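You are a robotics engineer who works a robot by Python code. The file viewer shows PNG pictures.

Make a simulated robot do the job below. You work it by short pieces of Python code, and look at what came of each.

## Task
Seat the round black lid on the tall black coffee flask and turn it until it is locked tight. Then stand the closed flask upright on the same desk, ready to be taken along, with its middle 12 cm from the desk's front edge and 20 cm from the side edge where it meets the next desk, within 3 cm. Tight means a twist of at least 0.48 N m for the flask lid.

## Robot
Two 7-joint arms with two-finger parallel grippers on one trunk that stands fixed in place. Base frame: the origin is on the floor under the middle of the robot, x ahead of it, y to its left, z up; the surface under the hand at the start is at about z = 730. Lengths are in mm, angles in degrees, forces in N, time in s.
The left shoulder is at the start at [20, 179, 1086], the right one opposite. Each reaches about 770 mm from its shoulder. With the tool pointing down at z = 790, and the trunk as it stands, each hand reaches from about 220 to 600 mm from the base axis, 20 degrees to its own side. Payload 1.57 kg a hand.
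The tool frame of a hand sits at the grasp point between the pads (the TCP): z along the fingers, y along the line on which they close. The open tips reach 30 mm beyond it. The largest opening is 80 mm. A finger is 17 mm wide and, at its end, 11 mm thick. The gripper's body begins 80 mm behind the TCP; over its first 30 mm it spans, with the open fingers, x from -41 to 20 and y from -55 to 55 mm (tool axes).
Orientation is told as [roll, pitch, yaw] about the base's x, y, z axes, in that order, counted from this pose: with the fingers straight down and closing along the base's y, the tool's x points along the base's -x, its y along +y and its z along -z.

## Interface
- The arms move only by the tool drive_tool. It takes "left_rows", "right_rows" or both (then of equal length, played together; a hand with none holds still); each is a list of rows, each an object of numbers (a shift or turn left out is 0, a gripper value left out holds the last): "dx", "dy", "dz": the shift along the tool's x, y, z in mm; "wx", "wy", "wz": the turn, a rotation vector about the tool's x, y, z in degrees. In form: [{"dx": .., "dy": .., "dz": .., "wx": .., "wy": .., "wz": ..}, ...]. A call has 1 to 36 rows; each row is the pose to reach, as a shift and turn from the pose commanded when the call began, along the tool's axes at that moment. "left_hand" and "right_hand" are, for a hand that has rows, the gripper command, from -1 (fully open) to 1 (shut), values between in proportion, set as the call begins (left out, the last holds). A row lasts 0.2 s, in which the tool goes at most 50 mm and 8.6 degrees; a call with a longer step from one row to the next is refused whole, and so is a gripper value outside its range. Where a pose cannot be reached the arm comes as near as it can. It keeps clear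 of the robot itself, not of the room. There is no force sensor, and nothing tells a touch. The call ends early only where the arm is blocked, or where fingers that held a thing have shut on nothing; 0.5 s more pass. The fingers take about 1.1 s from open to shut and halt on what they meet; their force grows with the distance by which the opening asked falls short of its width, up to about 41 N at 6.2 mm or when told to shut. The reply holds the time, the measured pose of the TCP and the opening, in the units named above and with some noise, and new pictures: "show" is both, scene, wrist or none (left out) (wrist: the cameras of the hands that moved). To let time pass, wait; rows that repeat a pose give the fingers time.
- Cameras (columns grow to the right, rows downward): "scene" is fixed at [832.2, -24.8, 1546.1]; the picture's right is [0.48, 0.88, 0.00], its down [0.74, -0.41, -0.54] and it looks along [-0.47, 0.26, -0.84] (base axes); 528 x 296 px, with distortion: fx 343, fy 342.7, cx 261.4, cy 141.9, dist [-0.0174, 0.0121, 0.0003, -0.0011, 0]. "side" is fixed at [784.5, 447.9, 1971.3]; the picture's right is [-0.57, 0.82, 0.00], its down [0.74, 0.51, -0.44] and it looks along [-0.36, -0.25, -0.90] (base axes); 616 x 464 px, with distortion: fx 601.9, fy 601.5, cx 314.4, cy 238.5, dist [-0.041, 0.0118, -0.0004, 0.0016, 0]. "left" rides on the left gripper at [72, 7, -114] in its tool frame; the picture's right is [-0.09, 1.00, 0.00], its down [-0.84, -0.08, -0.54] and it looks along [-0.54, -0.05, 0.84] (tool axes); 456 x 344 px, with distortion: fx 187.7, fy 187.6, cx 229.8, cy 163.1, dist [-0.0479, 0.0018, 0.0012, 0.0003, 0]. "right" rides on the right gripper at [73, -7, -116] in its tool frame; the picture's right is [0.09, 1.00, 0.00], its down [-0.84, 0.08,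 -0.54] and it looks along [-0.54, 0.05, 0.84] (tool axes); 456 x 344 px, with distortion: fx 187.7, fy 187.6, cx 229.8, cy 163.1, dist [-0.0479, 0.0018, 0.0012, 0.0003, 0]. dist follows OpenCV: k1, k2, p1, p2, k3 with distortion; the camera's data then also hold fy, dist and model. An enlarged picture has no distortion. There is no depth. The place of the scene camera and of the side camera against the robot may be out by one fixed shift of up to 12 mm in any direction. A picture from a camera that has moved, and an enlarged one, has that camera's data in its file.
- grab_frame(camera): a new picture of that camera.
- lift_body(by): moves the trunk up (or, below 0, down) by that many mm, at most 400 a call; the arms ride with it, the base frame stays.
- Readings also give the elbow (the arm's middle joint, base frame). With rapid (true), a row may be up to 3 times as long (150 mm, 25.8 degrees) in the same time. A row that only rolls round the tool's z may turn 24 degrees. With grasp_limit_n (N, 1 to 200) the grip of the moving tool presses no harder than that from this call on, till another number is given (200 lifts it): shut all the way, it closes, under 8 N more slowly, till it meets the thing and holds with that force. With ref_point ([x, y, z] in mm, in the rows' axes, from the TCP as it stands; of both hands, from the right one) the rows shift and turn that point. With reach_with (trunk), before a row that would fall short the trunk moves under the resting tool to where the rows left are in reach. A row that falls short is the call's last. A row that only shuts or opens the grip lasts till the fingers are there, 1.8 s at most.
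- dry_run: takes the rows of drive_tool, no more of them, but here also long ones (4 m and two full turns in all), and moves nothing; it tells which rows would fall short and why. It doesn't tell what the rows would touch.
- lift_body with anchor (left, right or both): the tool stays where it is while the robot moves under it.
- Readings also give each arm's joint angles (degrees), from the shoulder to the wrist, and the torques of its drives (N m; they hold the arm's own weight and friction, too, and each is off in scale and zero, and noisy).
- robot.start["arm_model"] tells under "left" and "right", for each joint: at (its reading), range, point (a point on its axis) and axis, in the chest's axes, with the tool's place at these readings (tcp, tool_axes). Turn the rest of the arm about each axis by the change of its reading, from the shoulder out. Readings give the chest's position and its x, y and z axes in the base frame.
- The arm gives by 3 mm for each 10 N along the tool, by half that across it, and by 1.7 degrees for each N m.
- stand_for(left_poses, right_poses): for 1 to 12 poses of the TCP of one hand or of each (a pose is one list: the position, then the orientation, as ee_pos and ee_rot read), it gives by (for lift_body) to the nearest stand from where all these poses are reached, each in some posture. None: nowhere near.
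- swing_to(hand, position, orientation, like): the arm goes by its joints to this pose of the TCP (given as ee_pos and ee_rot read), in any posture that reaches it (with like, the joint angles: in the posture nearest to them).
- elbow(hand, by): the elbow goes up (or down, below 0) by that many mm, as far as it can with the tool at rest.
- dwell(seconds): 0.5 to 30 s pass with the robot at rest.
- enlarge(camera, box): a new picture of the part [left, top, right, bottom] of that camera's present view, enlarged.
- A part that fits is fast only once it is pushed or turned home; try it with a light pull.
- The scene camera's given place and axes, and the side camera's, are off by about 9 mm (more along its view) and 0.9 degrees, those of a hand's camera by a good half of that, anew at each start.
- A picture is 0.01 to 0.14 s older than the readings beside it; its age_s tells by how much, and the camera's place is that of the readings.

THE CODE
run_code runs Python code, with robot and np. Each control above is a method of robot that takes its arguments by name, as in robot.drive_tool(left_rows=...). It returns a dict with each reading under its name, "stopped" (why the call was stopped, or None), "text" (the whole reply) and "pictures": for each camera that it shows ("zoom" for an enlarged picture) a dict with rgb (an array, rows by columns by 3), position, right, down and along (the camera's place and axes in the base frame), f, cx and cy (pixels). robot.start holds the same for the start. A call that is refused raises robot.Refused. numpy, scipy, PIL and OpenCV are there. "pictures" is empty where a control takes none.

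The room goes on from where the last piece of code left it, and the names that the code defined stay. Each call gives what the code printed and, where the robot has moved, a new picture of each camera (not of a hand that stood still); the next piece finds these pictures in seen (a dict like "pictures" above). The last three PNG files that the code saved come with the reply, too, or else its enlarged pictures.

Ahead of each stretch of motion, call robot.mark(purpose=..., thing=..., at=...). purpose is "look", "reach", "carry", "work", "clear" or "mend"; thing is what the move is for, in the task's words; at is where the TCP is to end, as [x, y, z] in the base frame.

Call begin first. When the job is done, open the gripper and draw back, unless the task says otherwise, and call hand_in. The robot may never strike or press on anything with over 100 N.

Request:
begin()

```text
The code runs in /workdir/runs/start0.
time_s: 0.0
left_ee_pos: [434.8, 344.5, 1077.2]
left_ee_rot: [-0.1, 0.0, 0.1]
left_finger_gap: 79.9
left_joint angles: [114.7, 53.5, -88.3, 70.6, 97.3, -115.2, 19.0]
left_joint torques: [10.98, -3.17, 4.56, -0.11, 0.06, -0.02, -0.01]
left_elbow: [200.1, 398.0, 1169.4]
right_ee_pos: [427.3, -28.9, 1018.5]
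right_ee_rot: [0.1, 0.0, 0.0]
right_finger_gap: 80.0
right_joint angles: [95.5, 18.1, -69.4, 83.1, -87.2, 112.7, -113.4]
right_joint torques: [11.89, -0.82, 5.11, -0.31, -0.05, 0.26, 0.08]
right_elbow: [301.5, -244.6, 1122.4]
trunk travel left (down, up): [-140.0, 430.0]
chest position: [0.2, 0.3, 1086.4]
chest axes: [[1.0, 0.0, 0.0], [0.0, 1.0, 0.0], [0.0, 0.0, 1.0]]
at 0 s; pictures: scene, right, left, side
```

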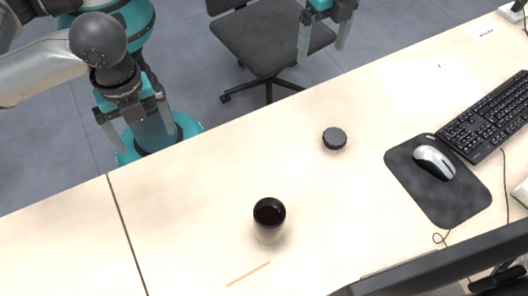

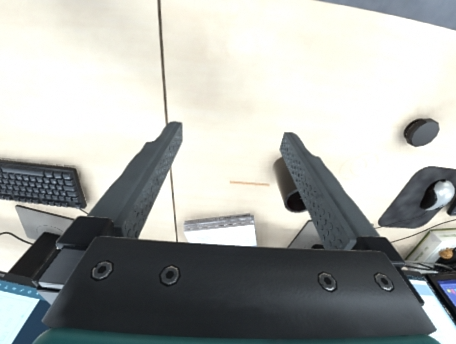

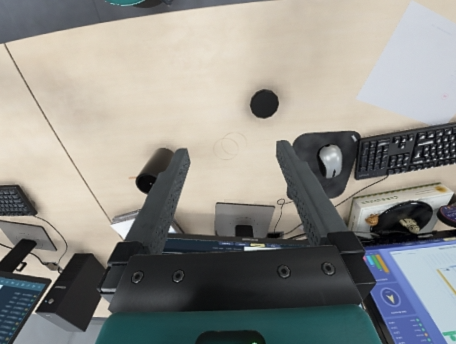

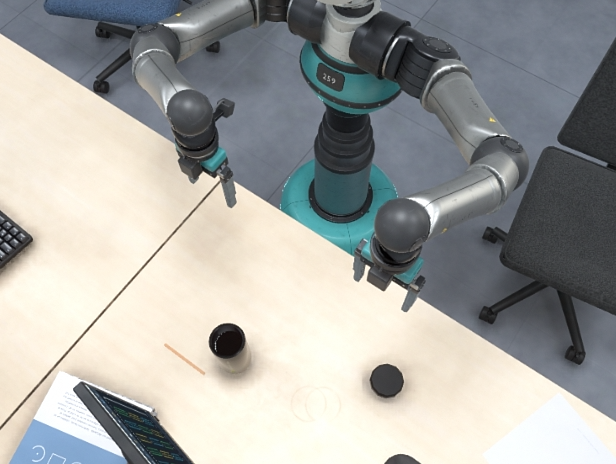

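```python
import json
from PIL import Image
print(robot.start.keys())
print(json.dumps(robot.start["arm_model"], default=str))
for k,v in robot.start['pictures'].items():
    print(k,{a:(b if a!='rgb' else b.shape) for a,b in v.items()})
Z={}
def enl(name,cam,box):
    r=robot.enlarge(camera=cam,box=box)
    p=r['pictures']['zoom']; Z[name]=p
    Image.fromarray(p['rgb']).save(name+'.png')
    print(name,{a:(b if a!='rgb' else b.shape) for a,b in p.items()})
enl('sc_flask','scene',[230,185,310,255])
enl('sd_flask','side',[190,310,270,385])
enl('sc_lid','scene',[310,115,360,165])
```

```text
dict_keys(['stopped', 'text', 'time_s', 'left_ee_pos', 'left_ee_rot', 'left_finger_gap', 'left_joint angles', 'left_joint torques', 'left_elbow', 'right_ee_pos', 'right_ee_rot', 'right_finger_gap', 'right_joint angles', 'right_joint torques', 'right_elbow', 'trunk travel left (down, up)', 'chest position', 'chest axes', 'pictures', 'arm_model'])
{"left": {"at": [114.73, 53.53, -88.29, 70.64, 97.27, -115.17, 19.02], "range": [[-66.0, 170.0], [-23.0, 147.0], [-147.0, 147.0], [2.0, 144.0], [-164.0, 164.0], [-115.0, 115.0], [-172.0, 172.0]], "point": [[20.0, 113.2, 0.0], [20.0, 179.2, 0.0], [67.2, 249.5, 21.7], [197.5, 396.6, 82.7], [278.9, 398.3, 122.5], [435.3, 344.6, 200.2], [435.3, 344.6, 145.2]], "axis": [[0.0, -1.0, 0.0], [-0.4183, 0.0, 0.9083], [-0.5399, -0.8041, -0.2487], [0.4399, -0.0177, -0.8979], [-0.856, 0.294, -0.4252], [-0.325, -0.9457, 0.0004], [0.0002, 0.0003, 1.0]], "slides": [false, false, false, false, false, false, false], "tcp": [435.3, 344.5, -9.8], "tool_axes": [[-1.0, -0.001, 0.0002], [-0.001, 1.0, -0.0003], [-0.0002, -0.0003, -1.0]]}, "right": {"at": [95.54, 18.08, -69.4, 83.11, -87.16, 112.74, -113.44], "range": [[-66.0, 170.0], [-23.0, 147.0], [-147.0, 147.0],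 [2.0, 144.0], [-164.0, 164.0], [-115.0, 115.0], [-172.0, 172.0]], "point": [[20.0, -113.2, 0.0], [20.0, -179.2, 0.0], [102.7, -206.3, 8.0], [302.8, -244.4, 37.4], [360.0, -183.3, 72.0], [427.1, -28.7, 142.6], [427.1, -28.7, 87.6]], "axis": [[0.0, -1.0, 0.0], [0.0965, 0.0, -0.9953], [0.9462, -0.3103, 0.0917], [-0.199, -0.3345, 0.9211], [0.3668, 0.8462, 0.3865], [-0.9175, 0.3977, 0.0001], [0.0, 0.0001, -1.0]], "slides": [false, false, false, false, false, false, false], "tcp": [427.1, -28.7, -67.4], "tool_axes": [[-1.0, 0.0, 0.0], [0.0, 1.0, 0.0001], [0.0, 0.0001, -1.0]]}}
scene {'position': array([ 832.2,  -24.8, 1546.1]), 'right': array([0.4837, 0.8752, 0.    ]), 'down': array([ 0.7354, -0.4064, -0.5422]), 'along': array([-0.4745,  0.2622, -0.8403]), 'f': 343.0, 'cx': 261.4, 'cy': 141.9, 'fy': 342.7, 'dist': array([-0.0174,  0.0121,  0.0003, -0.0011,  0.    ]), 'model': 'radial', 'age_s': 0.032, 'rgb': (296, 528, 3)}
right {'position': array([ 354.3,  -34.9, 1135.1]), 'right': array([-0.0898,  0.9959, -0.    ]), 'down': array([0.8363, 0.0755, 0.543 ]), 'along': array([ 0.5408,  0.0487, -0.8398]), 'f': 187.7, 'cx': 229.8, 'cy': 163.1, 'fy': 187.6, 'dist': array([-0.0479,  0.0018,  0.0012,  0.0003,  0.    ]), 'model': 'radial', 'age_s': 0.033, 'rgb': (344, 456, 3)}
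left {'position': array([ 362.3,  350.1, 1190.8]), 'right': array([9.300e-02, 9.956e-01, 4.000e-04]), 'down': array([ 0.8369, -0.0784,  0.5417]), 'along': array([ 0.5394, -0.0501, -0.8406]), 'f': 187.7, 'cx': 229.8, 'cy': 163.1, 'fy': 187.6, 'dist': array([-0.0479,  0.0018,  0.0012,  0.0003,  0.    ]), 'model': 'radial', 'age_s': 0.034, 'rgb': (344, 456, 3)}
side {'position': array([ 784.5,  447.9, 1971.3]), 'right': array([-0.5713,  0.8208,  0.    ]), 'down': array([ 0.7358,  0.5122, -0.443 ]), 'along': array([-0.3636, -0.2531, -0.8965]), 'f': 601.9, 'cx': 314.4, 'cy': 238.5, 'fy': 601.5, 'dist': array([-0.041 ,  0.0118, -0.0004,  0.0016,  0.    ]), 'model': 'radial', 'age_s': 0.02, 'rgb': (464, 616, 3)}
sc_flask {'position': array([ 832.2,  -24.8, 1546.1]), 'right': array([0.4837, 0.8752, 0.    ]), 'down': array([ 0.7354, -0.4064, -0.5422]), 'along': array([-0.4745,  0.2622, -0.8403]), 'f': 1444.6, 'cx': 227.5, 'cy': -181.8, 'age_s': 0.032, 'rgb': (296, 528, 3)}
sd_flask {'position': array([ 784.5,  447.9, 1971.3]), 'right': array([-0.5713,  0.8208,  0.    ]), 'down': array([ 0.7358,  0.5122, -0.443 ]), 'along': array([-0.3636, -0.2531, -0.8965]), 'f': 3671.6, 'cx': 825.2, 'cy': -436.8, 'age_s': 0.02, 'rgb': (462, 616, 3)}
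sc_lid {'position': array([ 832.2,  -24.8, 1546.1]), 'right': array([0.4837, 0.8752, 0.    ]), 'down': array([ 0.7354, -0.4064, -0.5422]), 'along': array([-0.4745,  0.2622, -0.8403]), 'f': 2025.4, 'cx': -171.6, 'cy': 159.5, 'age_s': 0.032, 'rgb': (296, 528, 3)}
at 0 s; pictures: sc_flask.png, sd_flask.png, sc_lid.png
```

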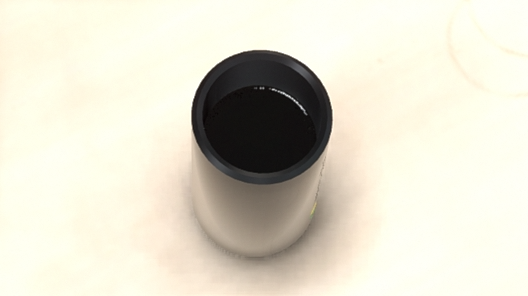

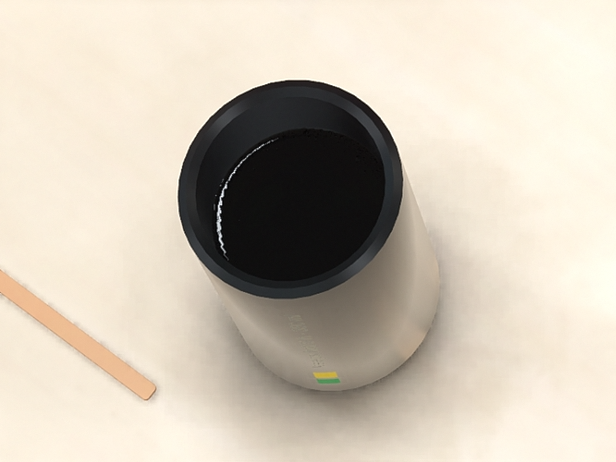

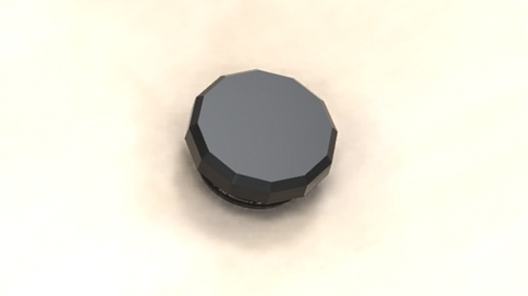

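```python
enl('sd_lid','side',[358,355,418,405])
enl('l_lid','left',[238,83,290,125])
enl('r_lid','right',[392,110,452,155])
```

```text
sd_lid {'position': array([ 784.5,  447.9, 1971.3]), 'right': array([-0.5713,  0.8208,  0.    ]), 'down': array([ 0.7358,  0.5122, -0.443 ]), 'along': array([-0.3636, -0.2531, -0.8965]), 'f': 5507.3, 'cx': -367.3, 'cy': -1068.6, 'age_s': 0.02, 'rgb': (462, 616, 3)}
l_lid {'position': array([ 362.3,  350.1, 1190.8]), 'right': array([9.300e-02, 9.956e-01, 4.000e-04]), 'down': array([ 0.8369, -0.0784,  0.5417]), 'along': array([ 0.5394, -0.0501, -0.8406]), 'f': 1505.4, 'cx': -50.4, 'cy': 653.0, 'age_s': 0.034, 'rgb': (347, 456, 3)}
r_lid {'position': array([ 354.3,  -34.9, 1135.1]), 'right': array([-0.0898,  0.9959, -0.    ]), 'down': array([0.8363, 0.0755, 0.543 ]), 'along': array([ 0.5408,  0.0487, -0.8398]), 'f': 1180.7, 'cx': -1059.4, 'cy': 383.0, 'age_s': 0.033, 'rgb': (347, 456, 3)}
at 0 s; pictures: sd_lid.png, l_lid.png, r_lid.png
```

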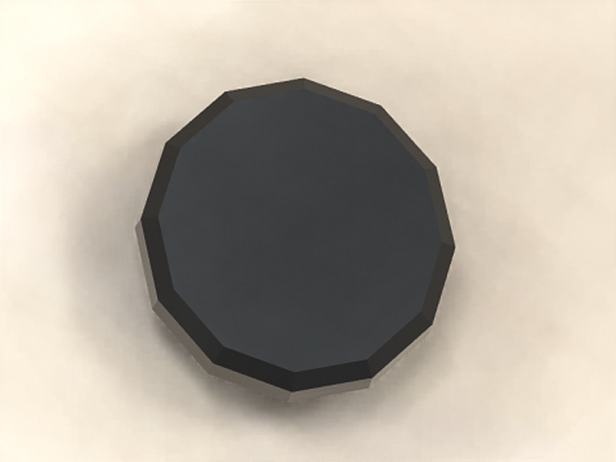

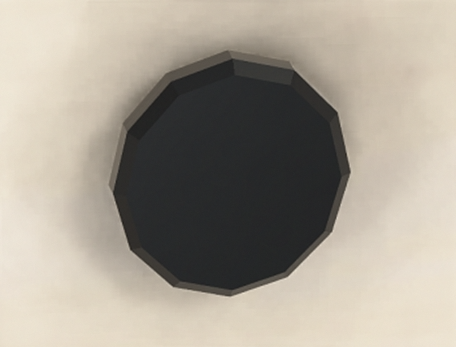

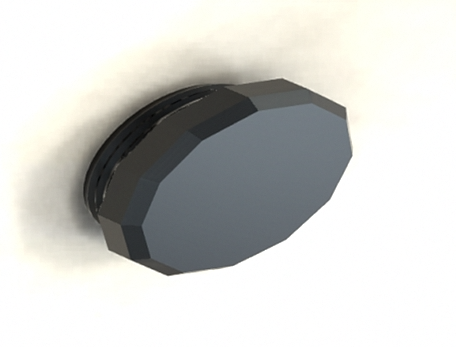

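```python
enl('l_flask','left',[115,135,195,205])
enl('r_flask','right',[250,145,340,225])
enl('sd_all','side',[130,160,480,464])
```

```text
l_flask {'position': array([ 362.3,  350.1, 1190.8]), 'right': array([9.300e-02, 9.956e-01, 4.000e-04]), 'down': array([ 0.8369, -0.0784,  0.5417]), 'along': array([ 0.5394, -0.0501, -0.8406]), 'f': 910.2, 'cx': 596.9, 'cy': 139.4, 'age_s': 0.034, 'rgb': (347, 456, 3)}
r_flask {'position': array([ 354.3,  -34.9, 1135.1]), 'right': array([-0.0898,  0.9959, -0.    ]), 'down': array([0.8363, 0.0755, 0.543 ]), 'along': array([ 0.5408,  0.0487, -0.8398]), 'f': 796.6, 'cx': -53.7, 'cy': 78.7, 'age_s': 0.033, 'rgb': (347, 456, 3)}
sd_all {'position': array([ 784.5,  447.9, 1971.3]), 'right': array([-0.5713,  0.8208,  0.    ]), 'down': array([ 0.7358,  0.5122, -0.443 ]), 'along': array([-0.3636, -0.2531, -0.8965]), 'f': 905.6, 'cx': 322.9, 'cy': 118.7, 'age_s': 0.02, 'rgb': (462, 616, 3)}
at 0 s; pictures: l_flask.png, r_flask.png, sd_all.png
```

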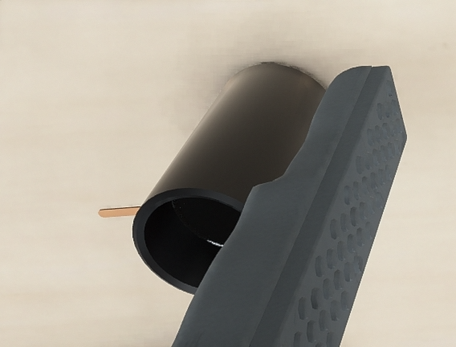

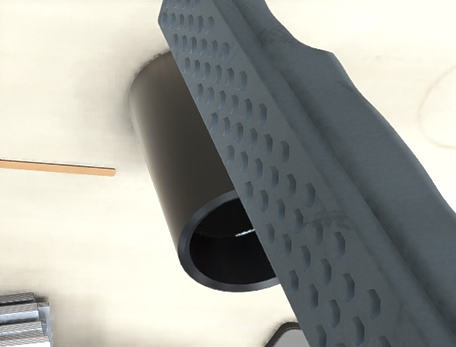

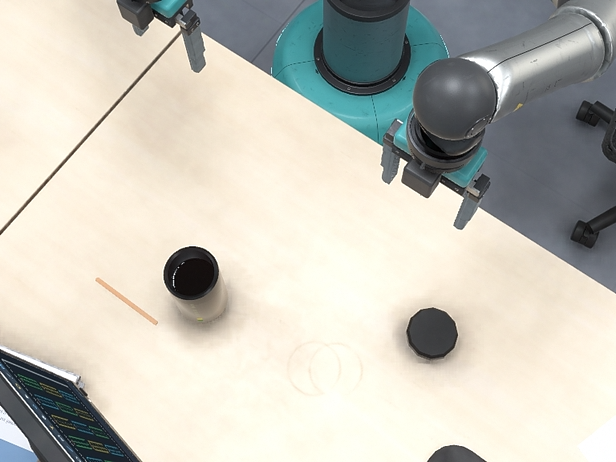

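```python
import cv2
from scipy.spatial.transform import Rotation as Rot
from scipy.optimize import least_squares
np.set_printoptions(precision=2,suppress=True,linewidth=160)
def Kof(p): return np.array([[p['f'],0,p['cx']],[0,p.get('fy',p['f']),p['cy']],[0,0,1.]])
def Rof(p): return np.array([p['right'],p['down'],p['along']],float)
def ray(p,uv):
    uv=np.array(uv,float).reshape(-1,1,2)
    n=cv2.undistortPoints(uv,Kof(p),np.array(p.get('dist',np.zeros(5)),float)).reshape(-1,2)
    d=np.c_[n,np.ones(len(n))]@Rof(p)
    return d/np.linalg.norm(d,axis=1)[:,None]
def onz(p,uv,z):
    d=ray(p,uv); o=np.array(p['position'])
    return o+d*((z-o[2])/d[:,2])[:,None]
def proj(p,X):
    X=np.array(X,float).reshape(-1,3)
    c=(X-p['position'])@Rof(p).T
    return cv2.projectPoints(c,np.zeros(3),np.zeros(3),Kof(p),np.array(p.get('dist',np.zeros(5)),float))[0].reshape(-1,2)
def tri(obs):
    A=np.zeros((3,3));b=np.zeros(3)
    for p,uv in obs:
        d=ray(p,uv)[0];M=np.eye(3)-np.outer(d,d);A+=M;b+=M@p['position']
    X=np.linalg.solve(A,b)
    return X,[round(float(np.linalg.norm(np.cross(X-p['position'],ray(p,uv)[0]))),1) for p,uv in obs]
S=robot.start['pictures']
print('flask top',tri([(Z['sc_flask'],(262,116)),(Z['sd_flask'],(291,189))]))
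print('lid top',tri([(Z['sc_lid'],(265,126)),(Z['sd_lid'],(300,229)),(Z['l_lid'],(231,183)),(Z['r_lid'],(247,186))]))
print('lid top',tri([(Z['sc_lid'],(265,126)),(Z['sd_lid'],(300,229))]))
print('lid top',tri([(Z['l_lid'],(231,183)),(Z['r_lid'],(247,186))]))
print('stick end',tri([(Z['sd_flask'],(153,394)),(Z['r_flask'],(116,172)),(S['scene'],(270,262))]))
for n,pts in [('scene',[(106,173),(148,295),(0,217),(480,17)]),('side',[(220,181),(0,428),(0,34),(615,422)]),('left',[(4,44),(110,221),(270,0)]),('right',[(158,0),(176,238),(325,0),(455,26)])]:
    print(n,onz(S[n],pts,730))
```

```text
flask top (array([606.14, 120.07, 854.32]), [0.2, 0.2])
lid top (array([476.22, 409.15, 772.63]), [7.3, 2.5, 10.7, 4.1])
lid top (array([470.47, 408.01, 759.77]), [0.0, 0.0])
lid top (array([480.11, 417.39, 766.85]), [6.0, 6.0])
stick end (array([670.32,  93.62, 740.47]), [0.7, 8.5, 7.9])
scene [[ 256.84 -182.49  730.  ]
 [ 602.24 -182.93  730.  ]
 [ 251.57 -447.05  730.  ]
 [ 280.02 1215.14  730.  ]]
side [[ 284.16 -178.73  730.  ]
 [ 994.55 -179.99  730.  ]
 [ 260.16 -998.28  730.  ]
 [ 274.27  831.47  730.  ]]
left [[ 294.41 -150.01  730.  ]
 [ 873.26 -149.58  730.  ]
 [ 292.9   434.32  730.  ]]
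right [[ 297.24 -162.52  730.  ]
 [ 944.33 -171.63  730.  ]
 [ 270.53  120.16  730.  ]
 [ 269.62  382.78  730.  ]]
at 0 s; pictures: none, as the robot has not moved
```

```python
def Rtool(rot):
    return Rot.from_euler('xyz',rot,degrees=True).as_matrix()@np.diag([-1.,1,-1])
def rot_of(R):
    return Rot.from_matrix(R@np.diag([-1.,1,-1])).as_euler('xyz',degrees=True)
def enl(name,cam,box,scale=1,save=True):
    r=robot.enlarge(camera=cam,box=[int(b) for b in box])
    p=r['pictures']['zoom']; p['cam']=cam; Z[name]=p
    p['state']={k:v for k,v in r.items() if k not in('pictures','text')}
    if save:
        im=Image.fromarray(p['rgb'])
        if scale!=1: im=im.resize((im.width*scale,im.height*scale),Image.BICUBIC)
        im.save(name+'.png')
    return p
p=enl('l_tipL','left',[160,135,210,175],2); print(p['state'])
enl('l_tipR','left',[260,128,310,168],2)
enl('sd_lh','side',[345,245,430,315],2)
```

```text
{'stopped': None, '8.60 times; it has an f, cx and cy of its own': ''}
at 0 s; pictures: l_tipL.png, l_tipR.png, sd_lh.png
```

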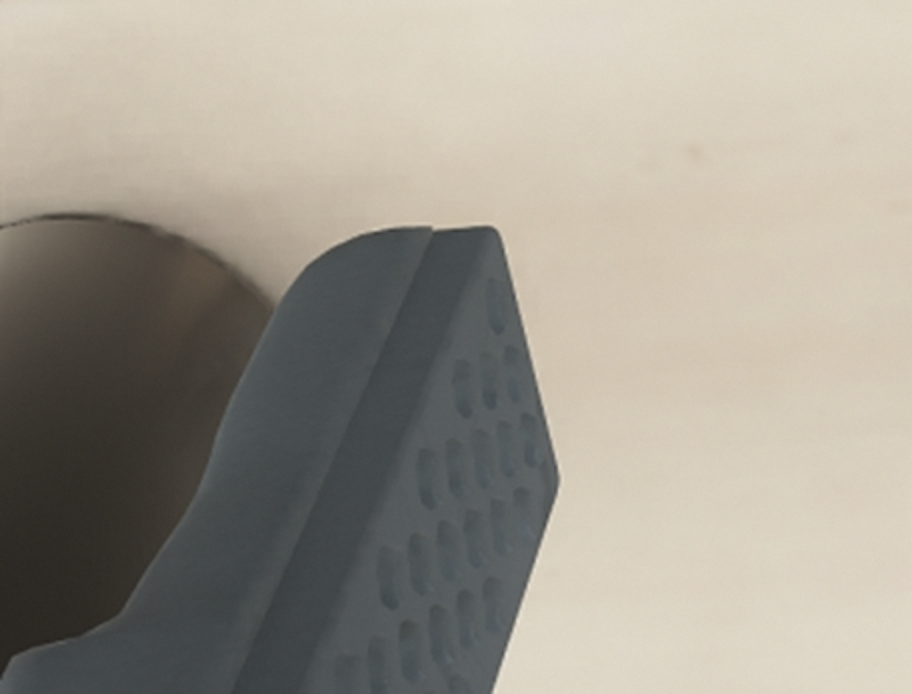

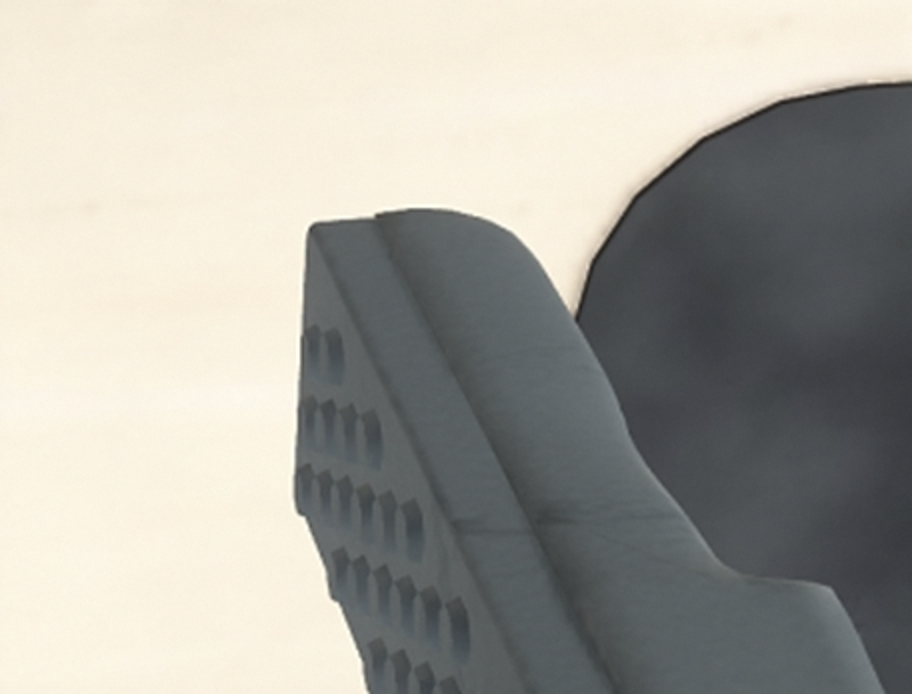

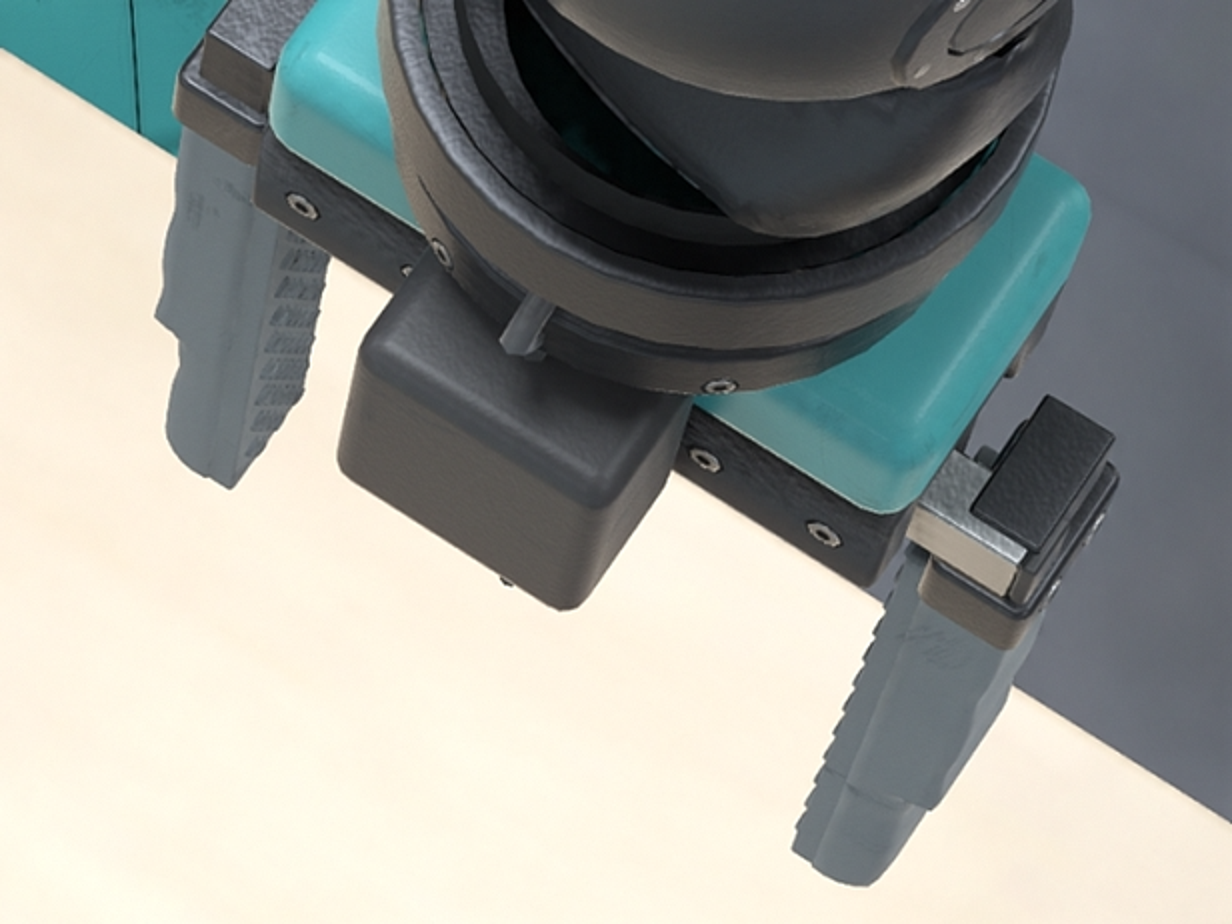

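```python
enl('sd_rh','side',[160,90,260,215],2)
enl('sc_rh','scene',[80,55,190,160],2)
enl('sc_lh','scene',[285,0,370,70],2)
```

```text
at 0 s; pictures: sd_rh.png, sc_rh.png, sc_lh.png
```

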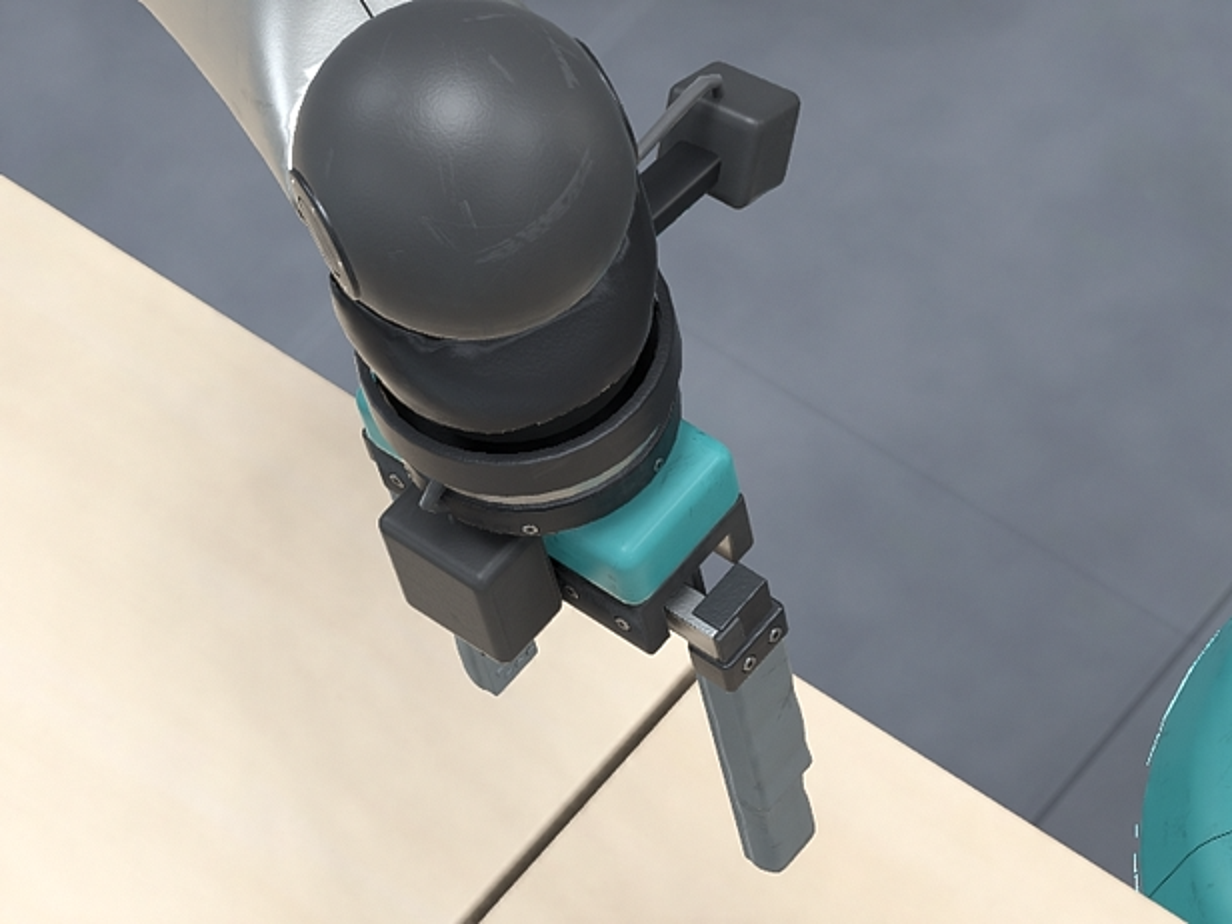

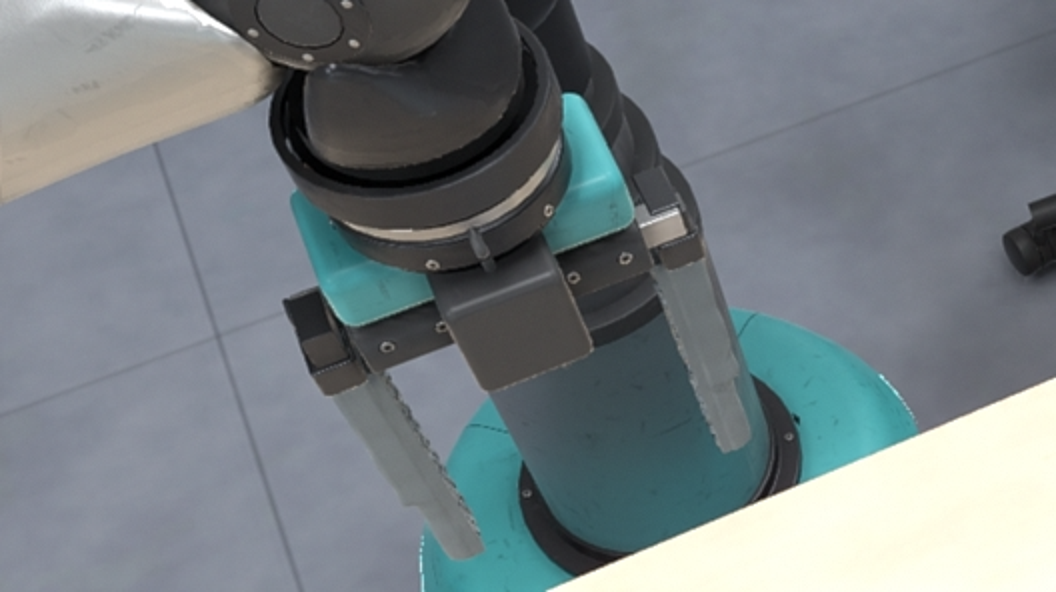

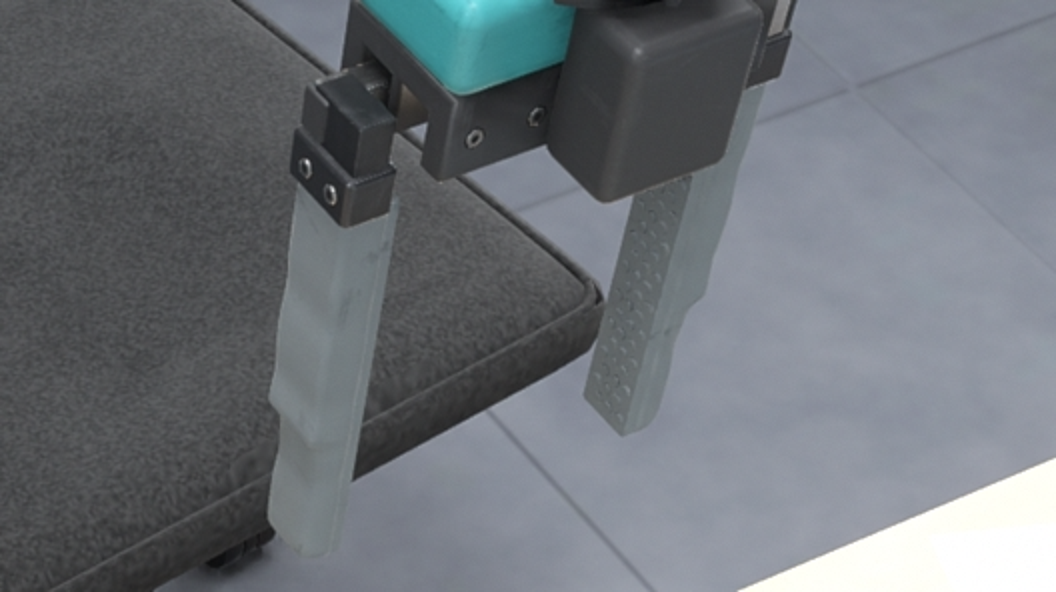

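```python
enl('r_tipL','right',[150,110,200,150],2)
enl('r_tipR','right',[265,120,315,160],2)
enl('l_corner','left',[0,20,60,70],2)
```

```text
at 0 s; pictures: r_tipL.png, r_tipR.png, l_corner.png
```

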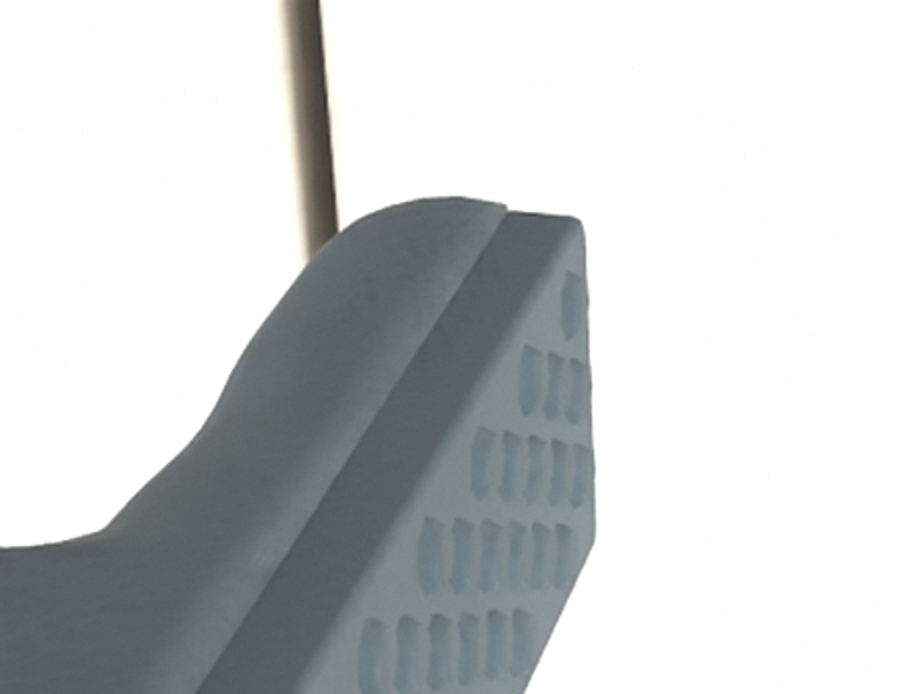

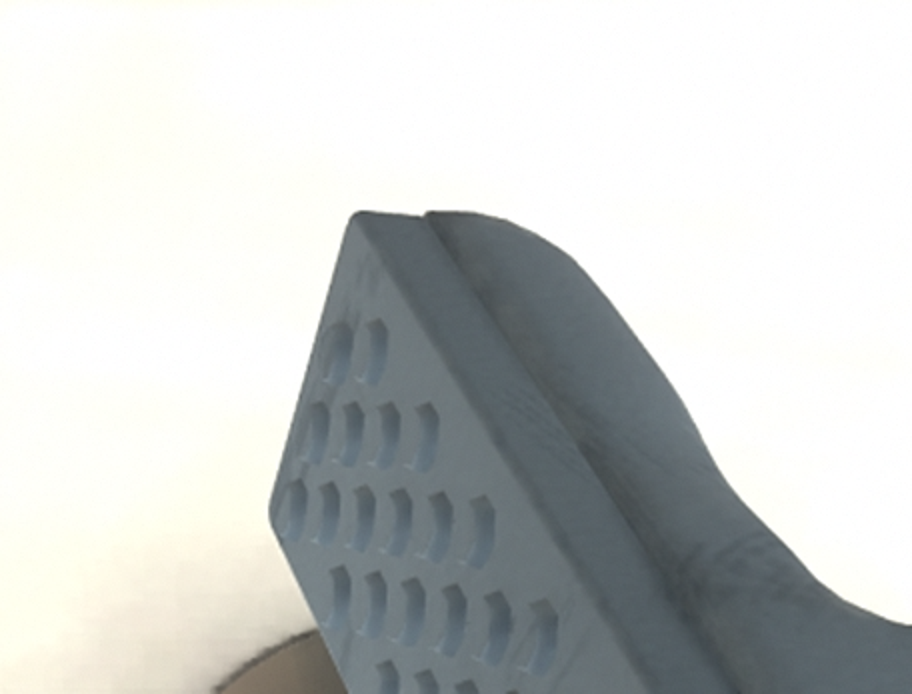

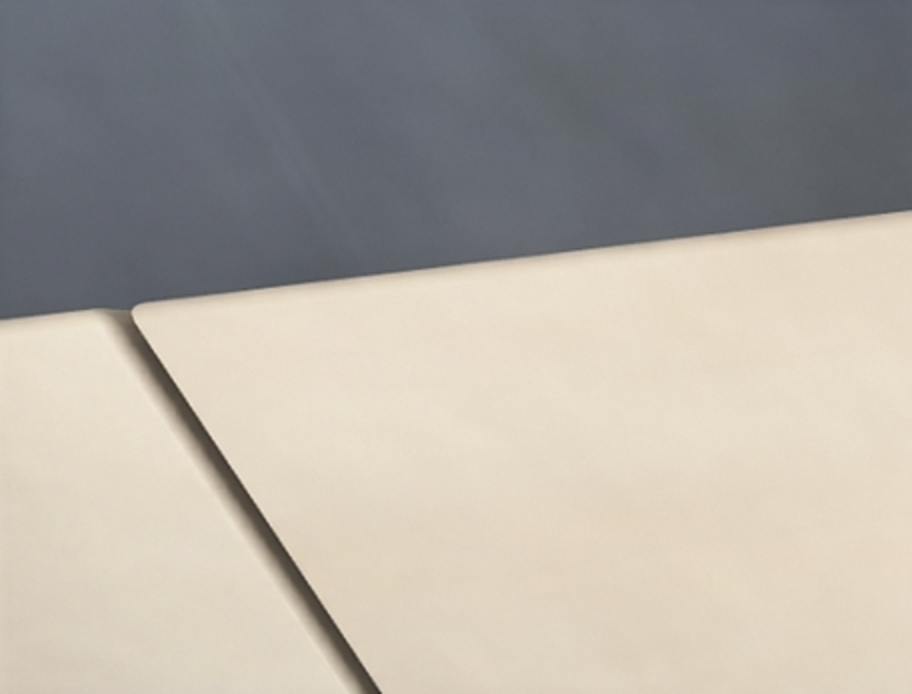

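```python
def sheet(names,fn,cols=2):
    ims=[Z[n]['rgb'] for n in names]
    W,H=620,470
    rows=(len(ims)+cols-1)//cols
    o=np.zeros((H*rows,W*cols,3),np.uint8)
    for i,im in enumerate(ims):
        r,c=divmod(i,cols); o[r*H:r*H+im.shape[0],c*W:c*W+im.shape[1]]=im
    Image.fromarray(o).save(fn)
enl('sc_stick','scene',[210,250,298,296],save=False)
enl('sd_stick','side',[140,325,240,400],save=False)
enl('r_stick','right',[215,155,291,212],save=False)
enl('l_stick','left',[100,150,176,207],save=False)
sheet(['sc_stick','sd_stick','r_stick','l_stick'],'s1.png')
enl('sc_paper','scene',[360,40,490,125],save=False)
enl('sd_paper','side',[470,370,616,464],save=False)
enl('l_paper','left',[340,0,456,110],save=False)
enl('sc_corner','scene',[70,150,158,200],save=False)
sheet(['sc_paper','sd_paper','l_paper','sc_corner'],'s2.png')
enl('l_scrL','left',[120,245,196,302],save=False)
enl('l_scrR','left',[268,240,344,297],save=False)
enl('r_scrL','right',[85,235,190,305],save=False)
enl('r_scrR','right',[310,245,400,310],save=False)
sheet(['l_scrL','l_scrR','r_scrL','r_scrR'],'s3.png')
```

```text
at 0 s; pictures: s1.png, s2.png, s3.png
```

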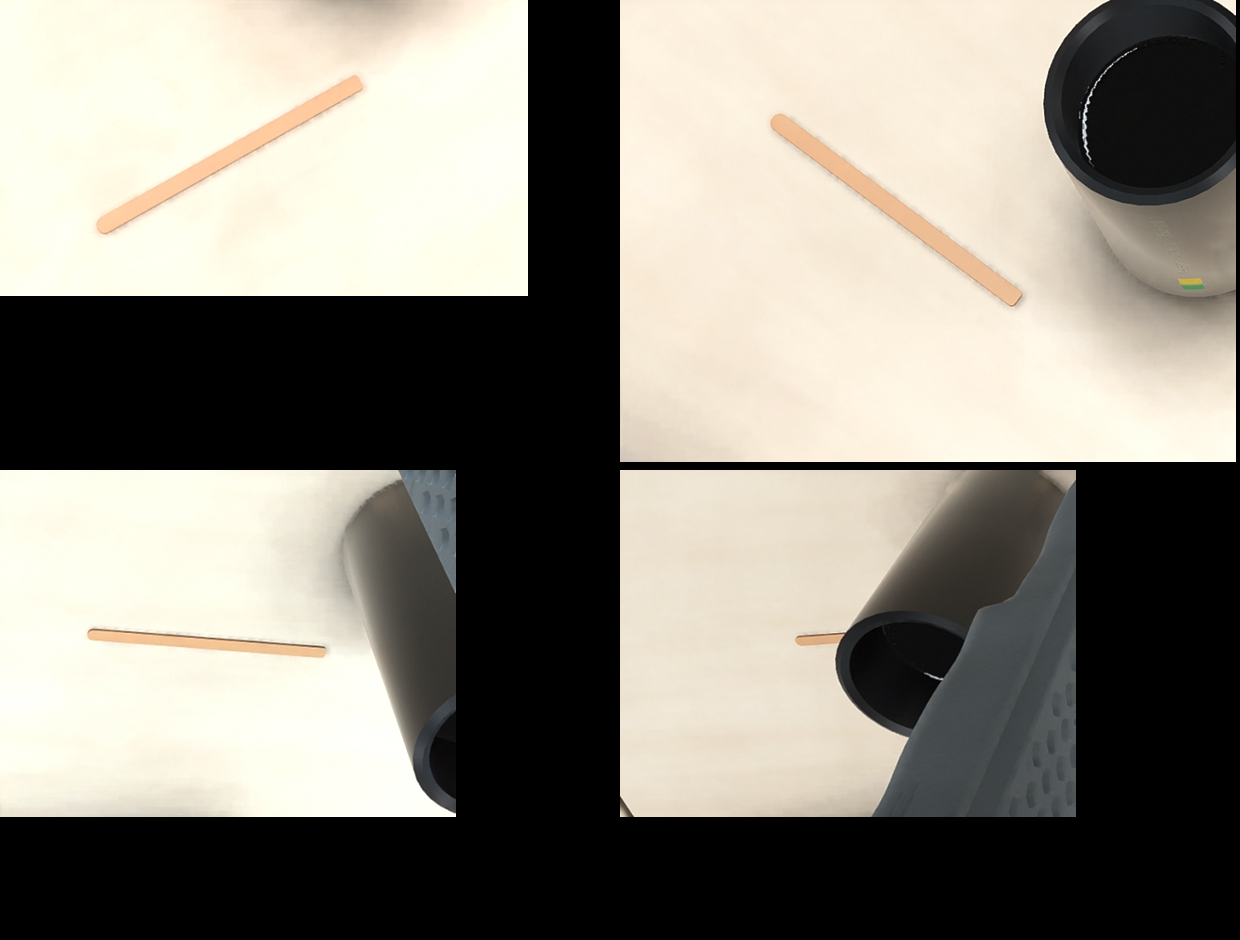

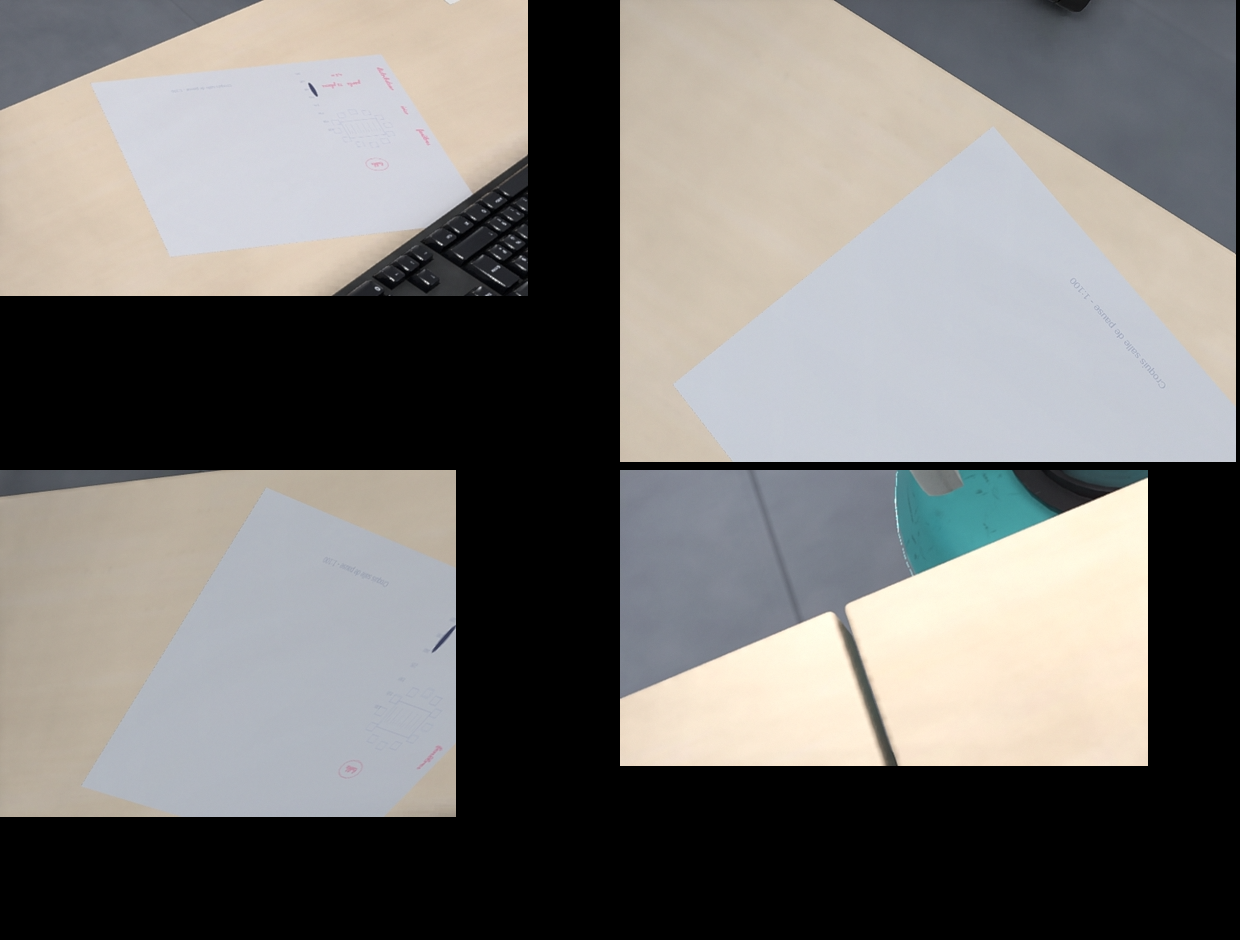

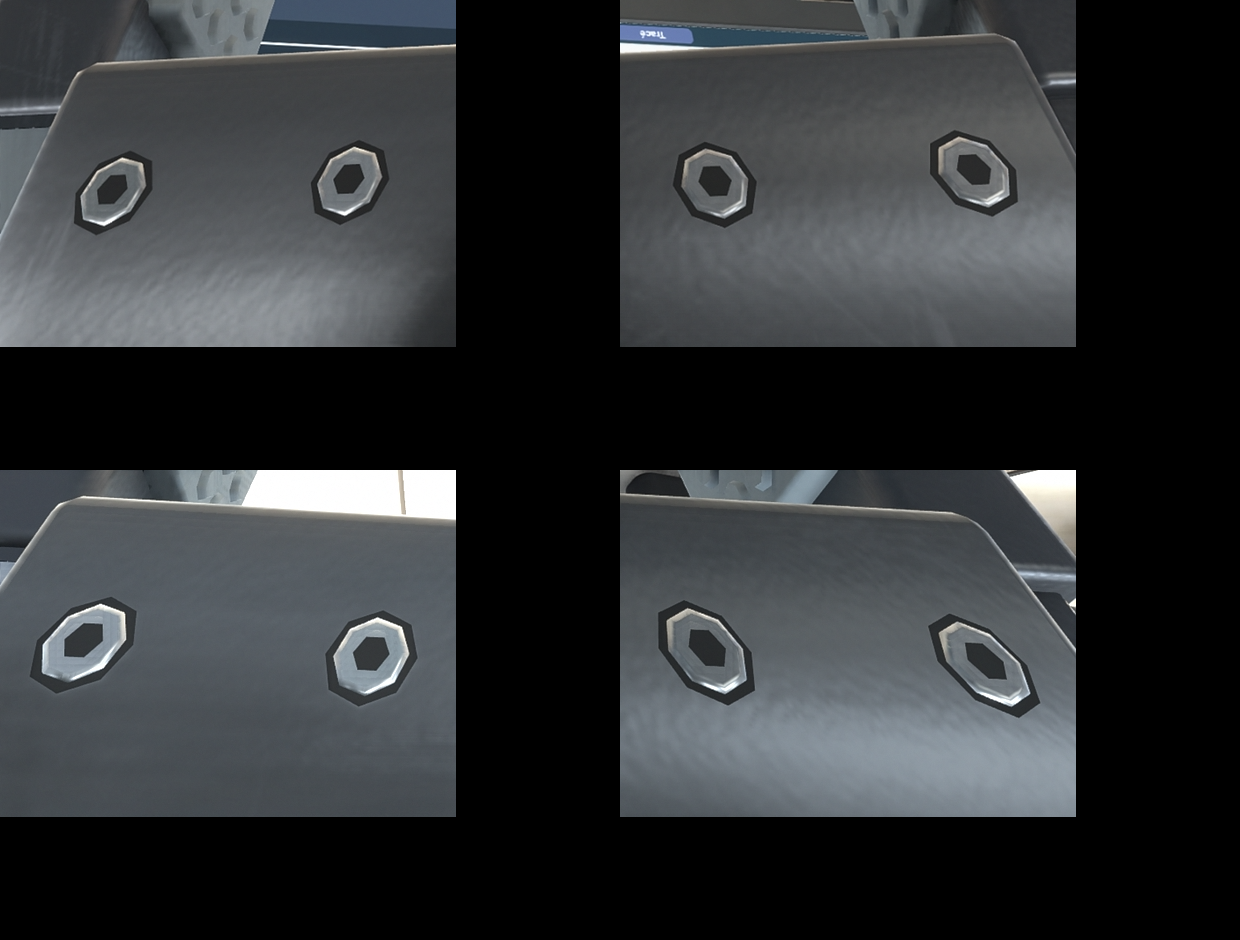

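```python
st0=robot.start
def pose(st,h): return np.array(st[h+'_ee_pos'],float),Rtool(st[h+'_ee_rot'])
for n in Z:
    Z[n]['cam']={'sc':'scene','sd':'side','l':'left','r':'right'}[n.split('_')[0]]
    Z[n]['st']=st0
for n in S: S[n]['cam']=n; S[n]['st']=st0; Z['S_'+n]=S[n]
P={}; PR={}
def par(n,v,prior=None):
    P[n]=np.atleast_1d(np.array(v,float))
    if prior is not None: PR[n]=(P[n].copy(),np.array(prior,float))
for c in('scene','side'): par('c_'+c,np.zeros(6),[9,9,12,.7,.7,.7])
for c in('left','right'): par('c_'+c,np.zeros(6),[4,4,5,.4,.4,.4])
def corr(p,Q=None):
    Q=Q or P; c=Q['c_'+p['cam']]
    R=Rof(p); u,_,vt=np.linalg.svd(R); R=u@vt
    q={k:p[k] for k in('f','cx','cy','fy','dist','rgb','cam') if k in p}
    q['position']=p['position']+c[:3]@R
    R2=Rot.from_rotvec(np.radians(c[3:])).as_matrix()@R
    q['right'],q['down'],q['along']=R2
    return q
def fproj(q,X):
    if 'dist' in q: return proj(q,X)
    c=(np.reshape(X,(-1,3))-q['position'])@Rof(q).T
    return c[:,:2]/c[:,2:]*q['f']+[q['cx'],q['cy']]
par('screw',[20,15,30,-85],[5,10,10,15]); par('tip',[8.5,40,30],[.7,.3,1.0])
par('zd',730,[4]); 
par('lid',[478,412,0,32,35,762,758,745])  # x y phase r1 r2 z1 z2 z3
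OBS=[]
def h2(uv): return (np.array(uv,float)+.5)/2-.5
def tp(h,kind,sx,iy):
    def f(Q,p):
        t,R=pose(p['st'],h)
        if kind=='s': s=Q['screw']; v=[sx*s[0],np.sign(iy)*s[abs(iy)],s[3]]
        else: s=Q['tip']; v=[sx*s[0],iy*(s[1]-40+p['st'][h+'_finger_gap']/2),s[2]]
        return t+R@v
    return f
def wp(n): return lambda Q,p: np.r_[Q[n],Q['zd'][0]+(1.2 if n.startswith('stick') else 0)]
def ob(n,f,uv,smm=0.4): OBS.append((n,f,np.array(uv,float),smm))
for n,h,iy,a,b in[('l_tipL','left',-1,(497,227),(560,482)),('l_tipR','left',1,(310,224),(294,505)),('r_tipL','right',-1,(582,218),(595,540)),('r_tipR','right',1,(353,211),(268,520))]:
    ob(n,tp(h,'t',1,iy),h2(a),.25); ob(n,tp(h,'t',-1,iy),h2(b),.25)
for n,h,iy,uv in[('l_scrL','left',-2,(113,189)),('l_scrL','left',-1,(349,178)),('l_scrR','left',1,(95,181)),('l_scrR','left',2,(354,169)),('r_scrL','right',-2,(83,170)),('r_scrL','right',-1,(371,184)),('r_scrR','right',1,(87,178)),('r_scrR','right',2,(366,192))]:
    ob(n,tp(h,'s',1,iy),uv,.1)
for n,h,k,sx,iy,uv in[('sd_lh','left','s',-1,-2,(302,206)),('sd_lh','left','s',-1,1,(705,460)),('sd_lh','left','s',-1,2,(822,534)),('sd_lh','left','t',-1,-1,(231,489)),('sd_lh','left','t',-1,1,(792,849)),
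  ('sd_rh','right','s',-1,-2,(396,481)),('sd_rh','right','s',-1,1,(572,592)),('sd_rh','right','s',-1,2,(622,624)),('sd_rh','right','t',-1,-1,(497,696)),('sd_rh','right','t',1,-1,(537,651)),('sd_rh','right','t',-1,1,(746,858)),
  ('sc_rh','right','s',-1,-2,(388,347)),('sc_rh','right','s',-1,-1,(442,327)),('sc_rh','right','s',-1,1,(574,277)),('sc_rh','right','s',-1,2,(626,258)),('sc_rh','right','t',-1,-1,(483,551)),('sc_rh','right','t',-1,1,(722,452)),
  ('sc_lh','left','s',-1,-2,(475,138)),('sc_lh','left','s',-1,-1,(536,116)),('sc_lh','left','t',-1,1,(622,436)),('sc_lh','left','t',1,1,(583,394))]:
    ob(n,tp(h,k,sx,iy),h2(uv),.6)
W={'stickA':[('sc_stick',(97,229)),('sd_stick',(152,117)),('r_stick',(87,165)),('l_stick',(175,171))],
   'stickB':[('sc_stick',(361,81)),('sd_stick',(398,301)),('r_stick',(326,183))],
   'pap1':[('sc_paper',(92,83)),('sd_paper',(374,127)),('l_paper',(267,18))],
   'pap2':[('sc_paper',(171,256)),('sd_paper',(54,384)),('l_paper',(83,316))],
   'stamp':[('sc_paper',(377,164)),('l_paper',(351,299))],
   'corner':[('sc_corner',(224,135)),('l_corner',h2((128,305)))]}
for k,v in W.items():
    par(k,onz(Z[v[0][0]],v[0][1],730)[0,:2])
    for n,uv in v: ob(n,wp(k),uv,1.2 if k=='corner' else .7)
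def lidv(Q,ring,i):
    L=Q['lid']; a=np.radians(L[2]+30*np.array(i)); r=L[3] if ring==0 else L[4]
    return np.stack([L[0]+r*np.cos(a),L[1]+r*np.sin(a),L[5+ring]+0*a],-1)
EXTRA=[]
def resid(Q,detail=False):
    out=[];C={}
    for n,f,uv,s in OBS:
        if n not in C: C[n]=corr(Z[n],Q)
        q=C[n]; X=f(Q,Z[n]); d=np.dot(X-q['position'],q['along'])
        e=(fproj(q,X)[0]-uv)*d/q['f']
        if detail and np.linalg.norm(e)/s>detail: print(n,uv,e)
        out.append(e/s)
    for g in EXTRA: out.append(g(Q))
    for n,(m,s) in PR.items(): out.append((Q[n]-m)/s)
    return np.concatenate(out)
def solve(keys=None,show=True):
    keys=keys or list(P); idx=np.cumsum([0]+[len(P[k]) for k in keys])
    def un(x):
        Q=dict(P); Q.update({k:x[idx[i]:idx[i+1]] for i,k in enumerate(keys)}); return Q
    r=least_squares(lambda x:resid(un(x)),np.concatenate([P[k] for k in keys]),loss='soft_l1',x_scale='jac',max_nfev=60)
    P.update(un(r.x)); sd=np.sqrt(np.diag(np.linalg.pinv(r.jac.T@r.jac)))
    print('rms',np.sqrt(np.mean(r.fun**2)))
    if show:
        for i,k in enumerate(keys): print(k,P[k],'+-',sd[idx[i]:idx[i+1]])
solve([k for k in P if k!='lid']); _=resid(P,2)
print('flask top',tri([(corr(Z['sc_flask']),(262,116)),(corr(Z['sd_flask']),(291,189))]))
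print('lid top',tri([(corr(Z[n]),uv) for n,uv in[('sc_lid',(265,126)),('sd_lid',(300,229)),('l_lid',(231,183)),('r_lid',(247,186))]]))
```

```text
rms 0.6198166387489676
c_scene [ 8.86  3.83 13.3   0.13 -0.54  0.98] +- [1.24 1.35 1.18 0.11 0.1  0.06]
c_side [5.49 2.12 2.28 0.65 0.08 0.42] +- [1.9  1.95 1.63 0.11 0.1  0.06]
c_left [ -0.99  -7.03 -14.03   0.15  -0.01   0.42] +- [0.13 0.67 1.08 0.13 0.06 0.07]
c_right [-4.58  3.7  10.59 -0.01 -0.65  0.4 ] +- [0.13 0.63 1.06 0.13 0.07 0.1 ]
screw [ 19.32  18.46  33.64 -88.72] +- [0.45 0.12 0.2  1.13]
tip [ 8.25 40.72 29.84] +- [0.11 0.19 0.98]
zd [729.18] +- [1.5]
stickA [680.65  -4.7 ] +- [0.7  0.55]
stickB [680.52 105.92] +- [0.71 0.55]
pap1 [290.88 723.15] +- [1.11 1.38]
pap2 [487.86 652.02] +- [0.89 1.15]
stamp [493.6  890.45] +- [1.11 1.74]
corner [ 281.74 -159.84] +- [1.31 1.32]
flask top (array([616.22, 134.68, 852.97]), [0.1, 0.1])
lid top (array([478.87, 420.41, 757.67]), [0.4, 0.4, 1.0, 0.5])
at 0 s; pictures: none, as the robot has not moved
```

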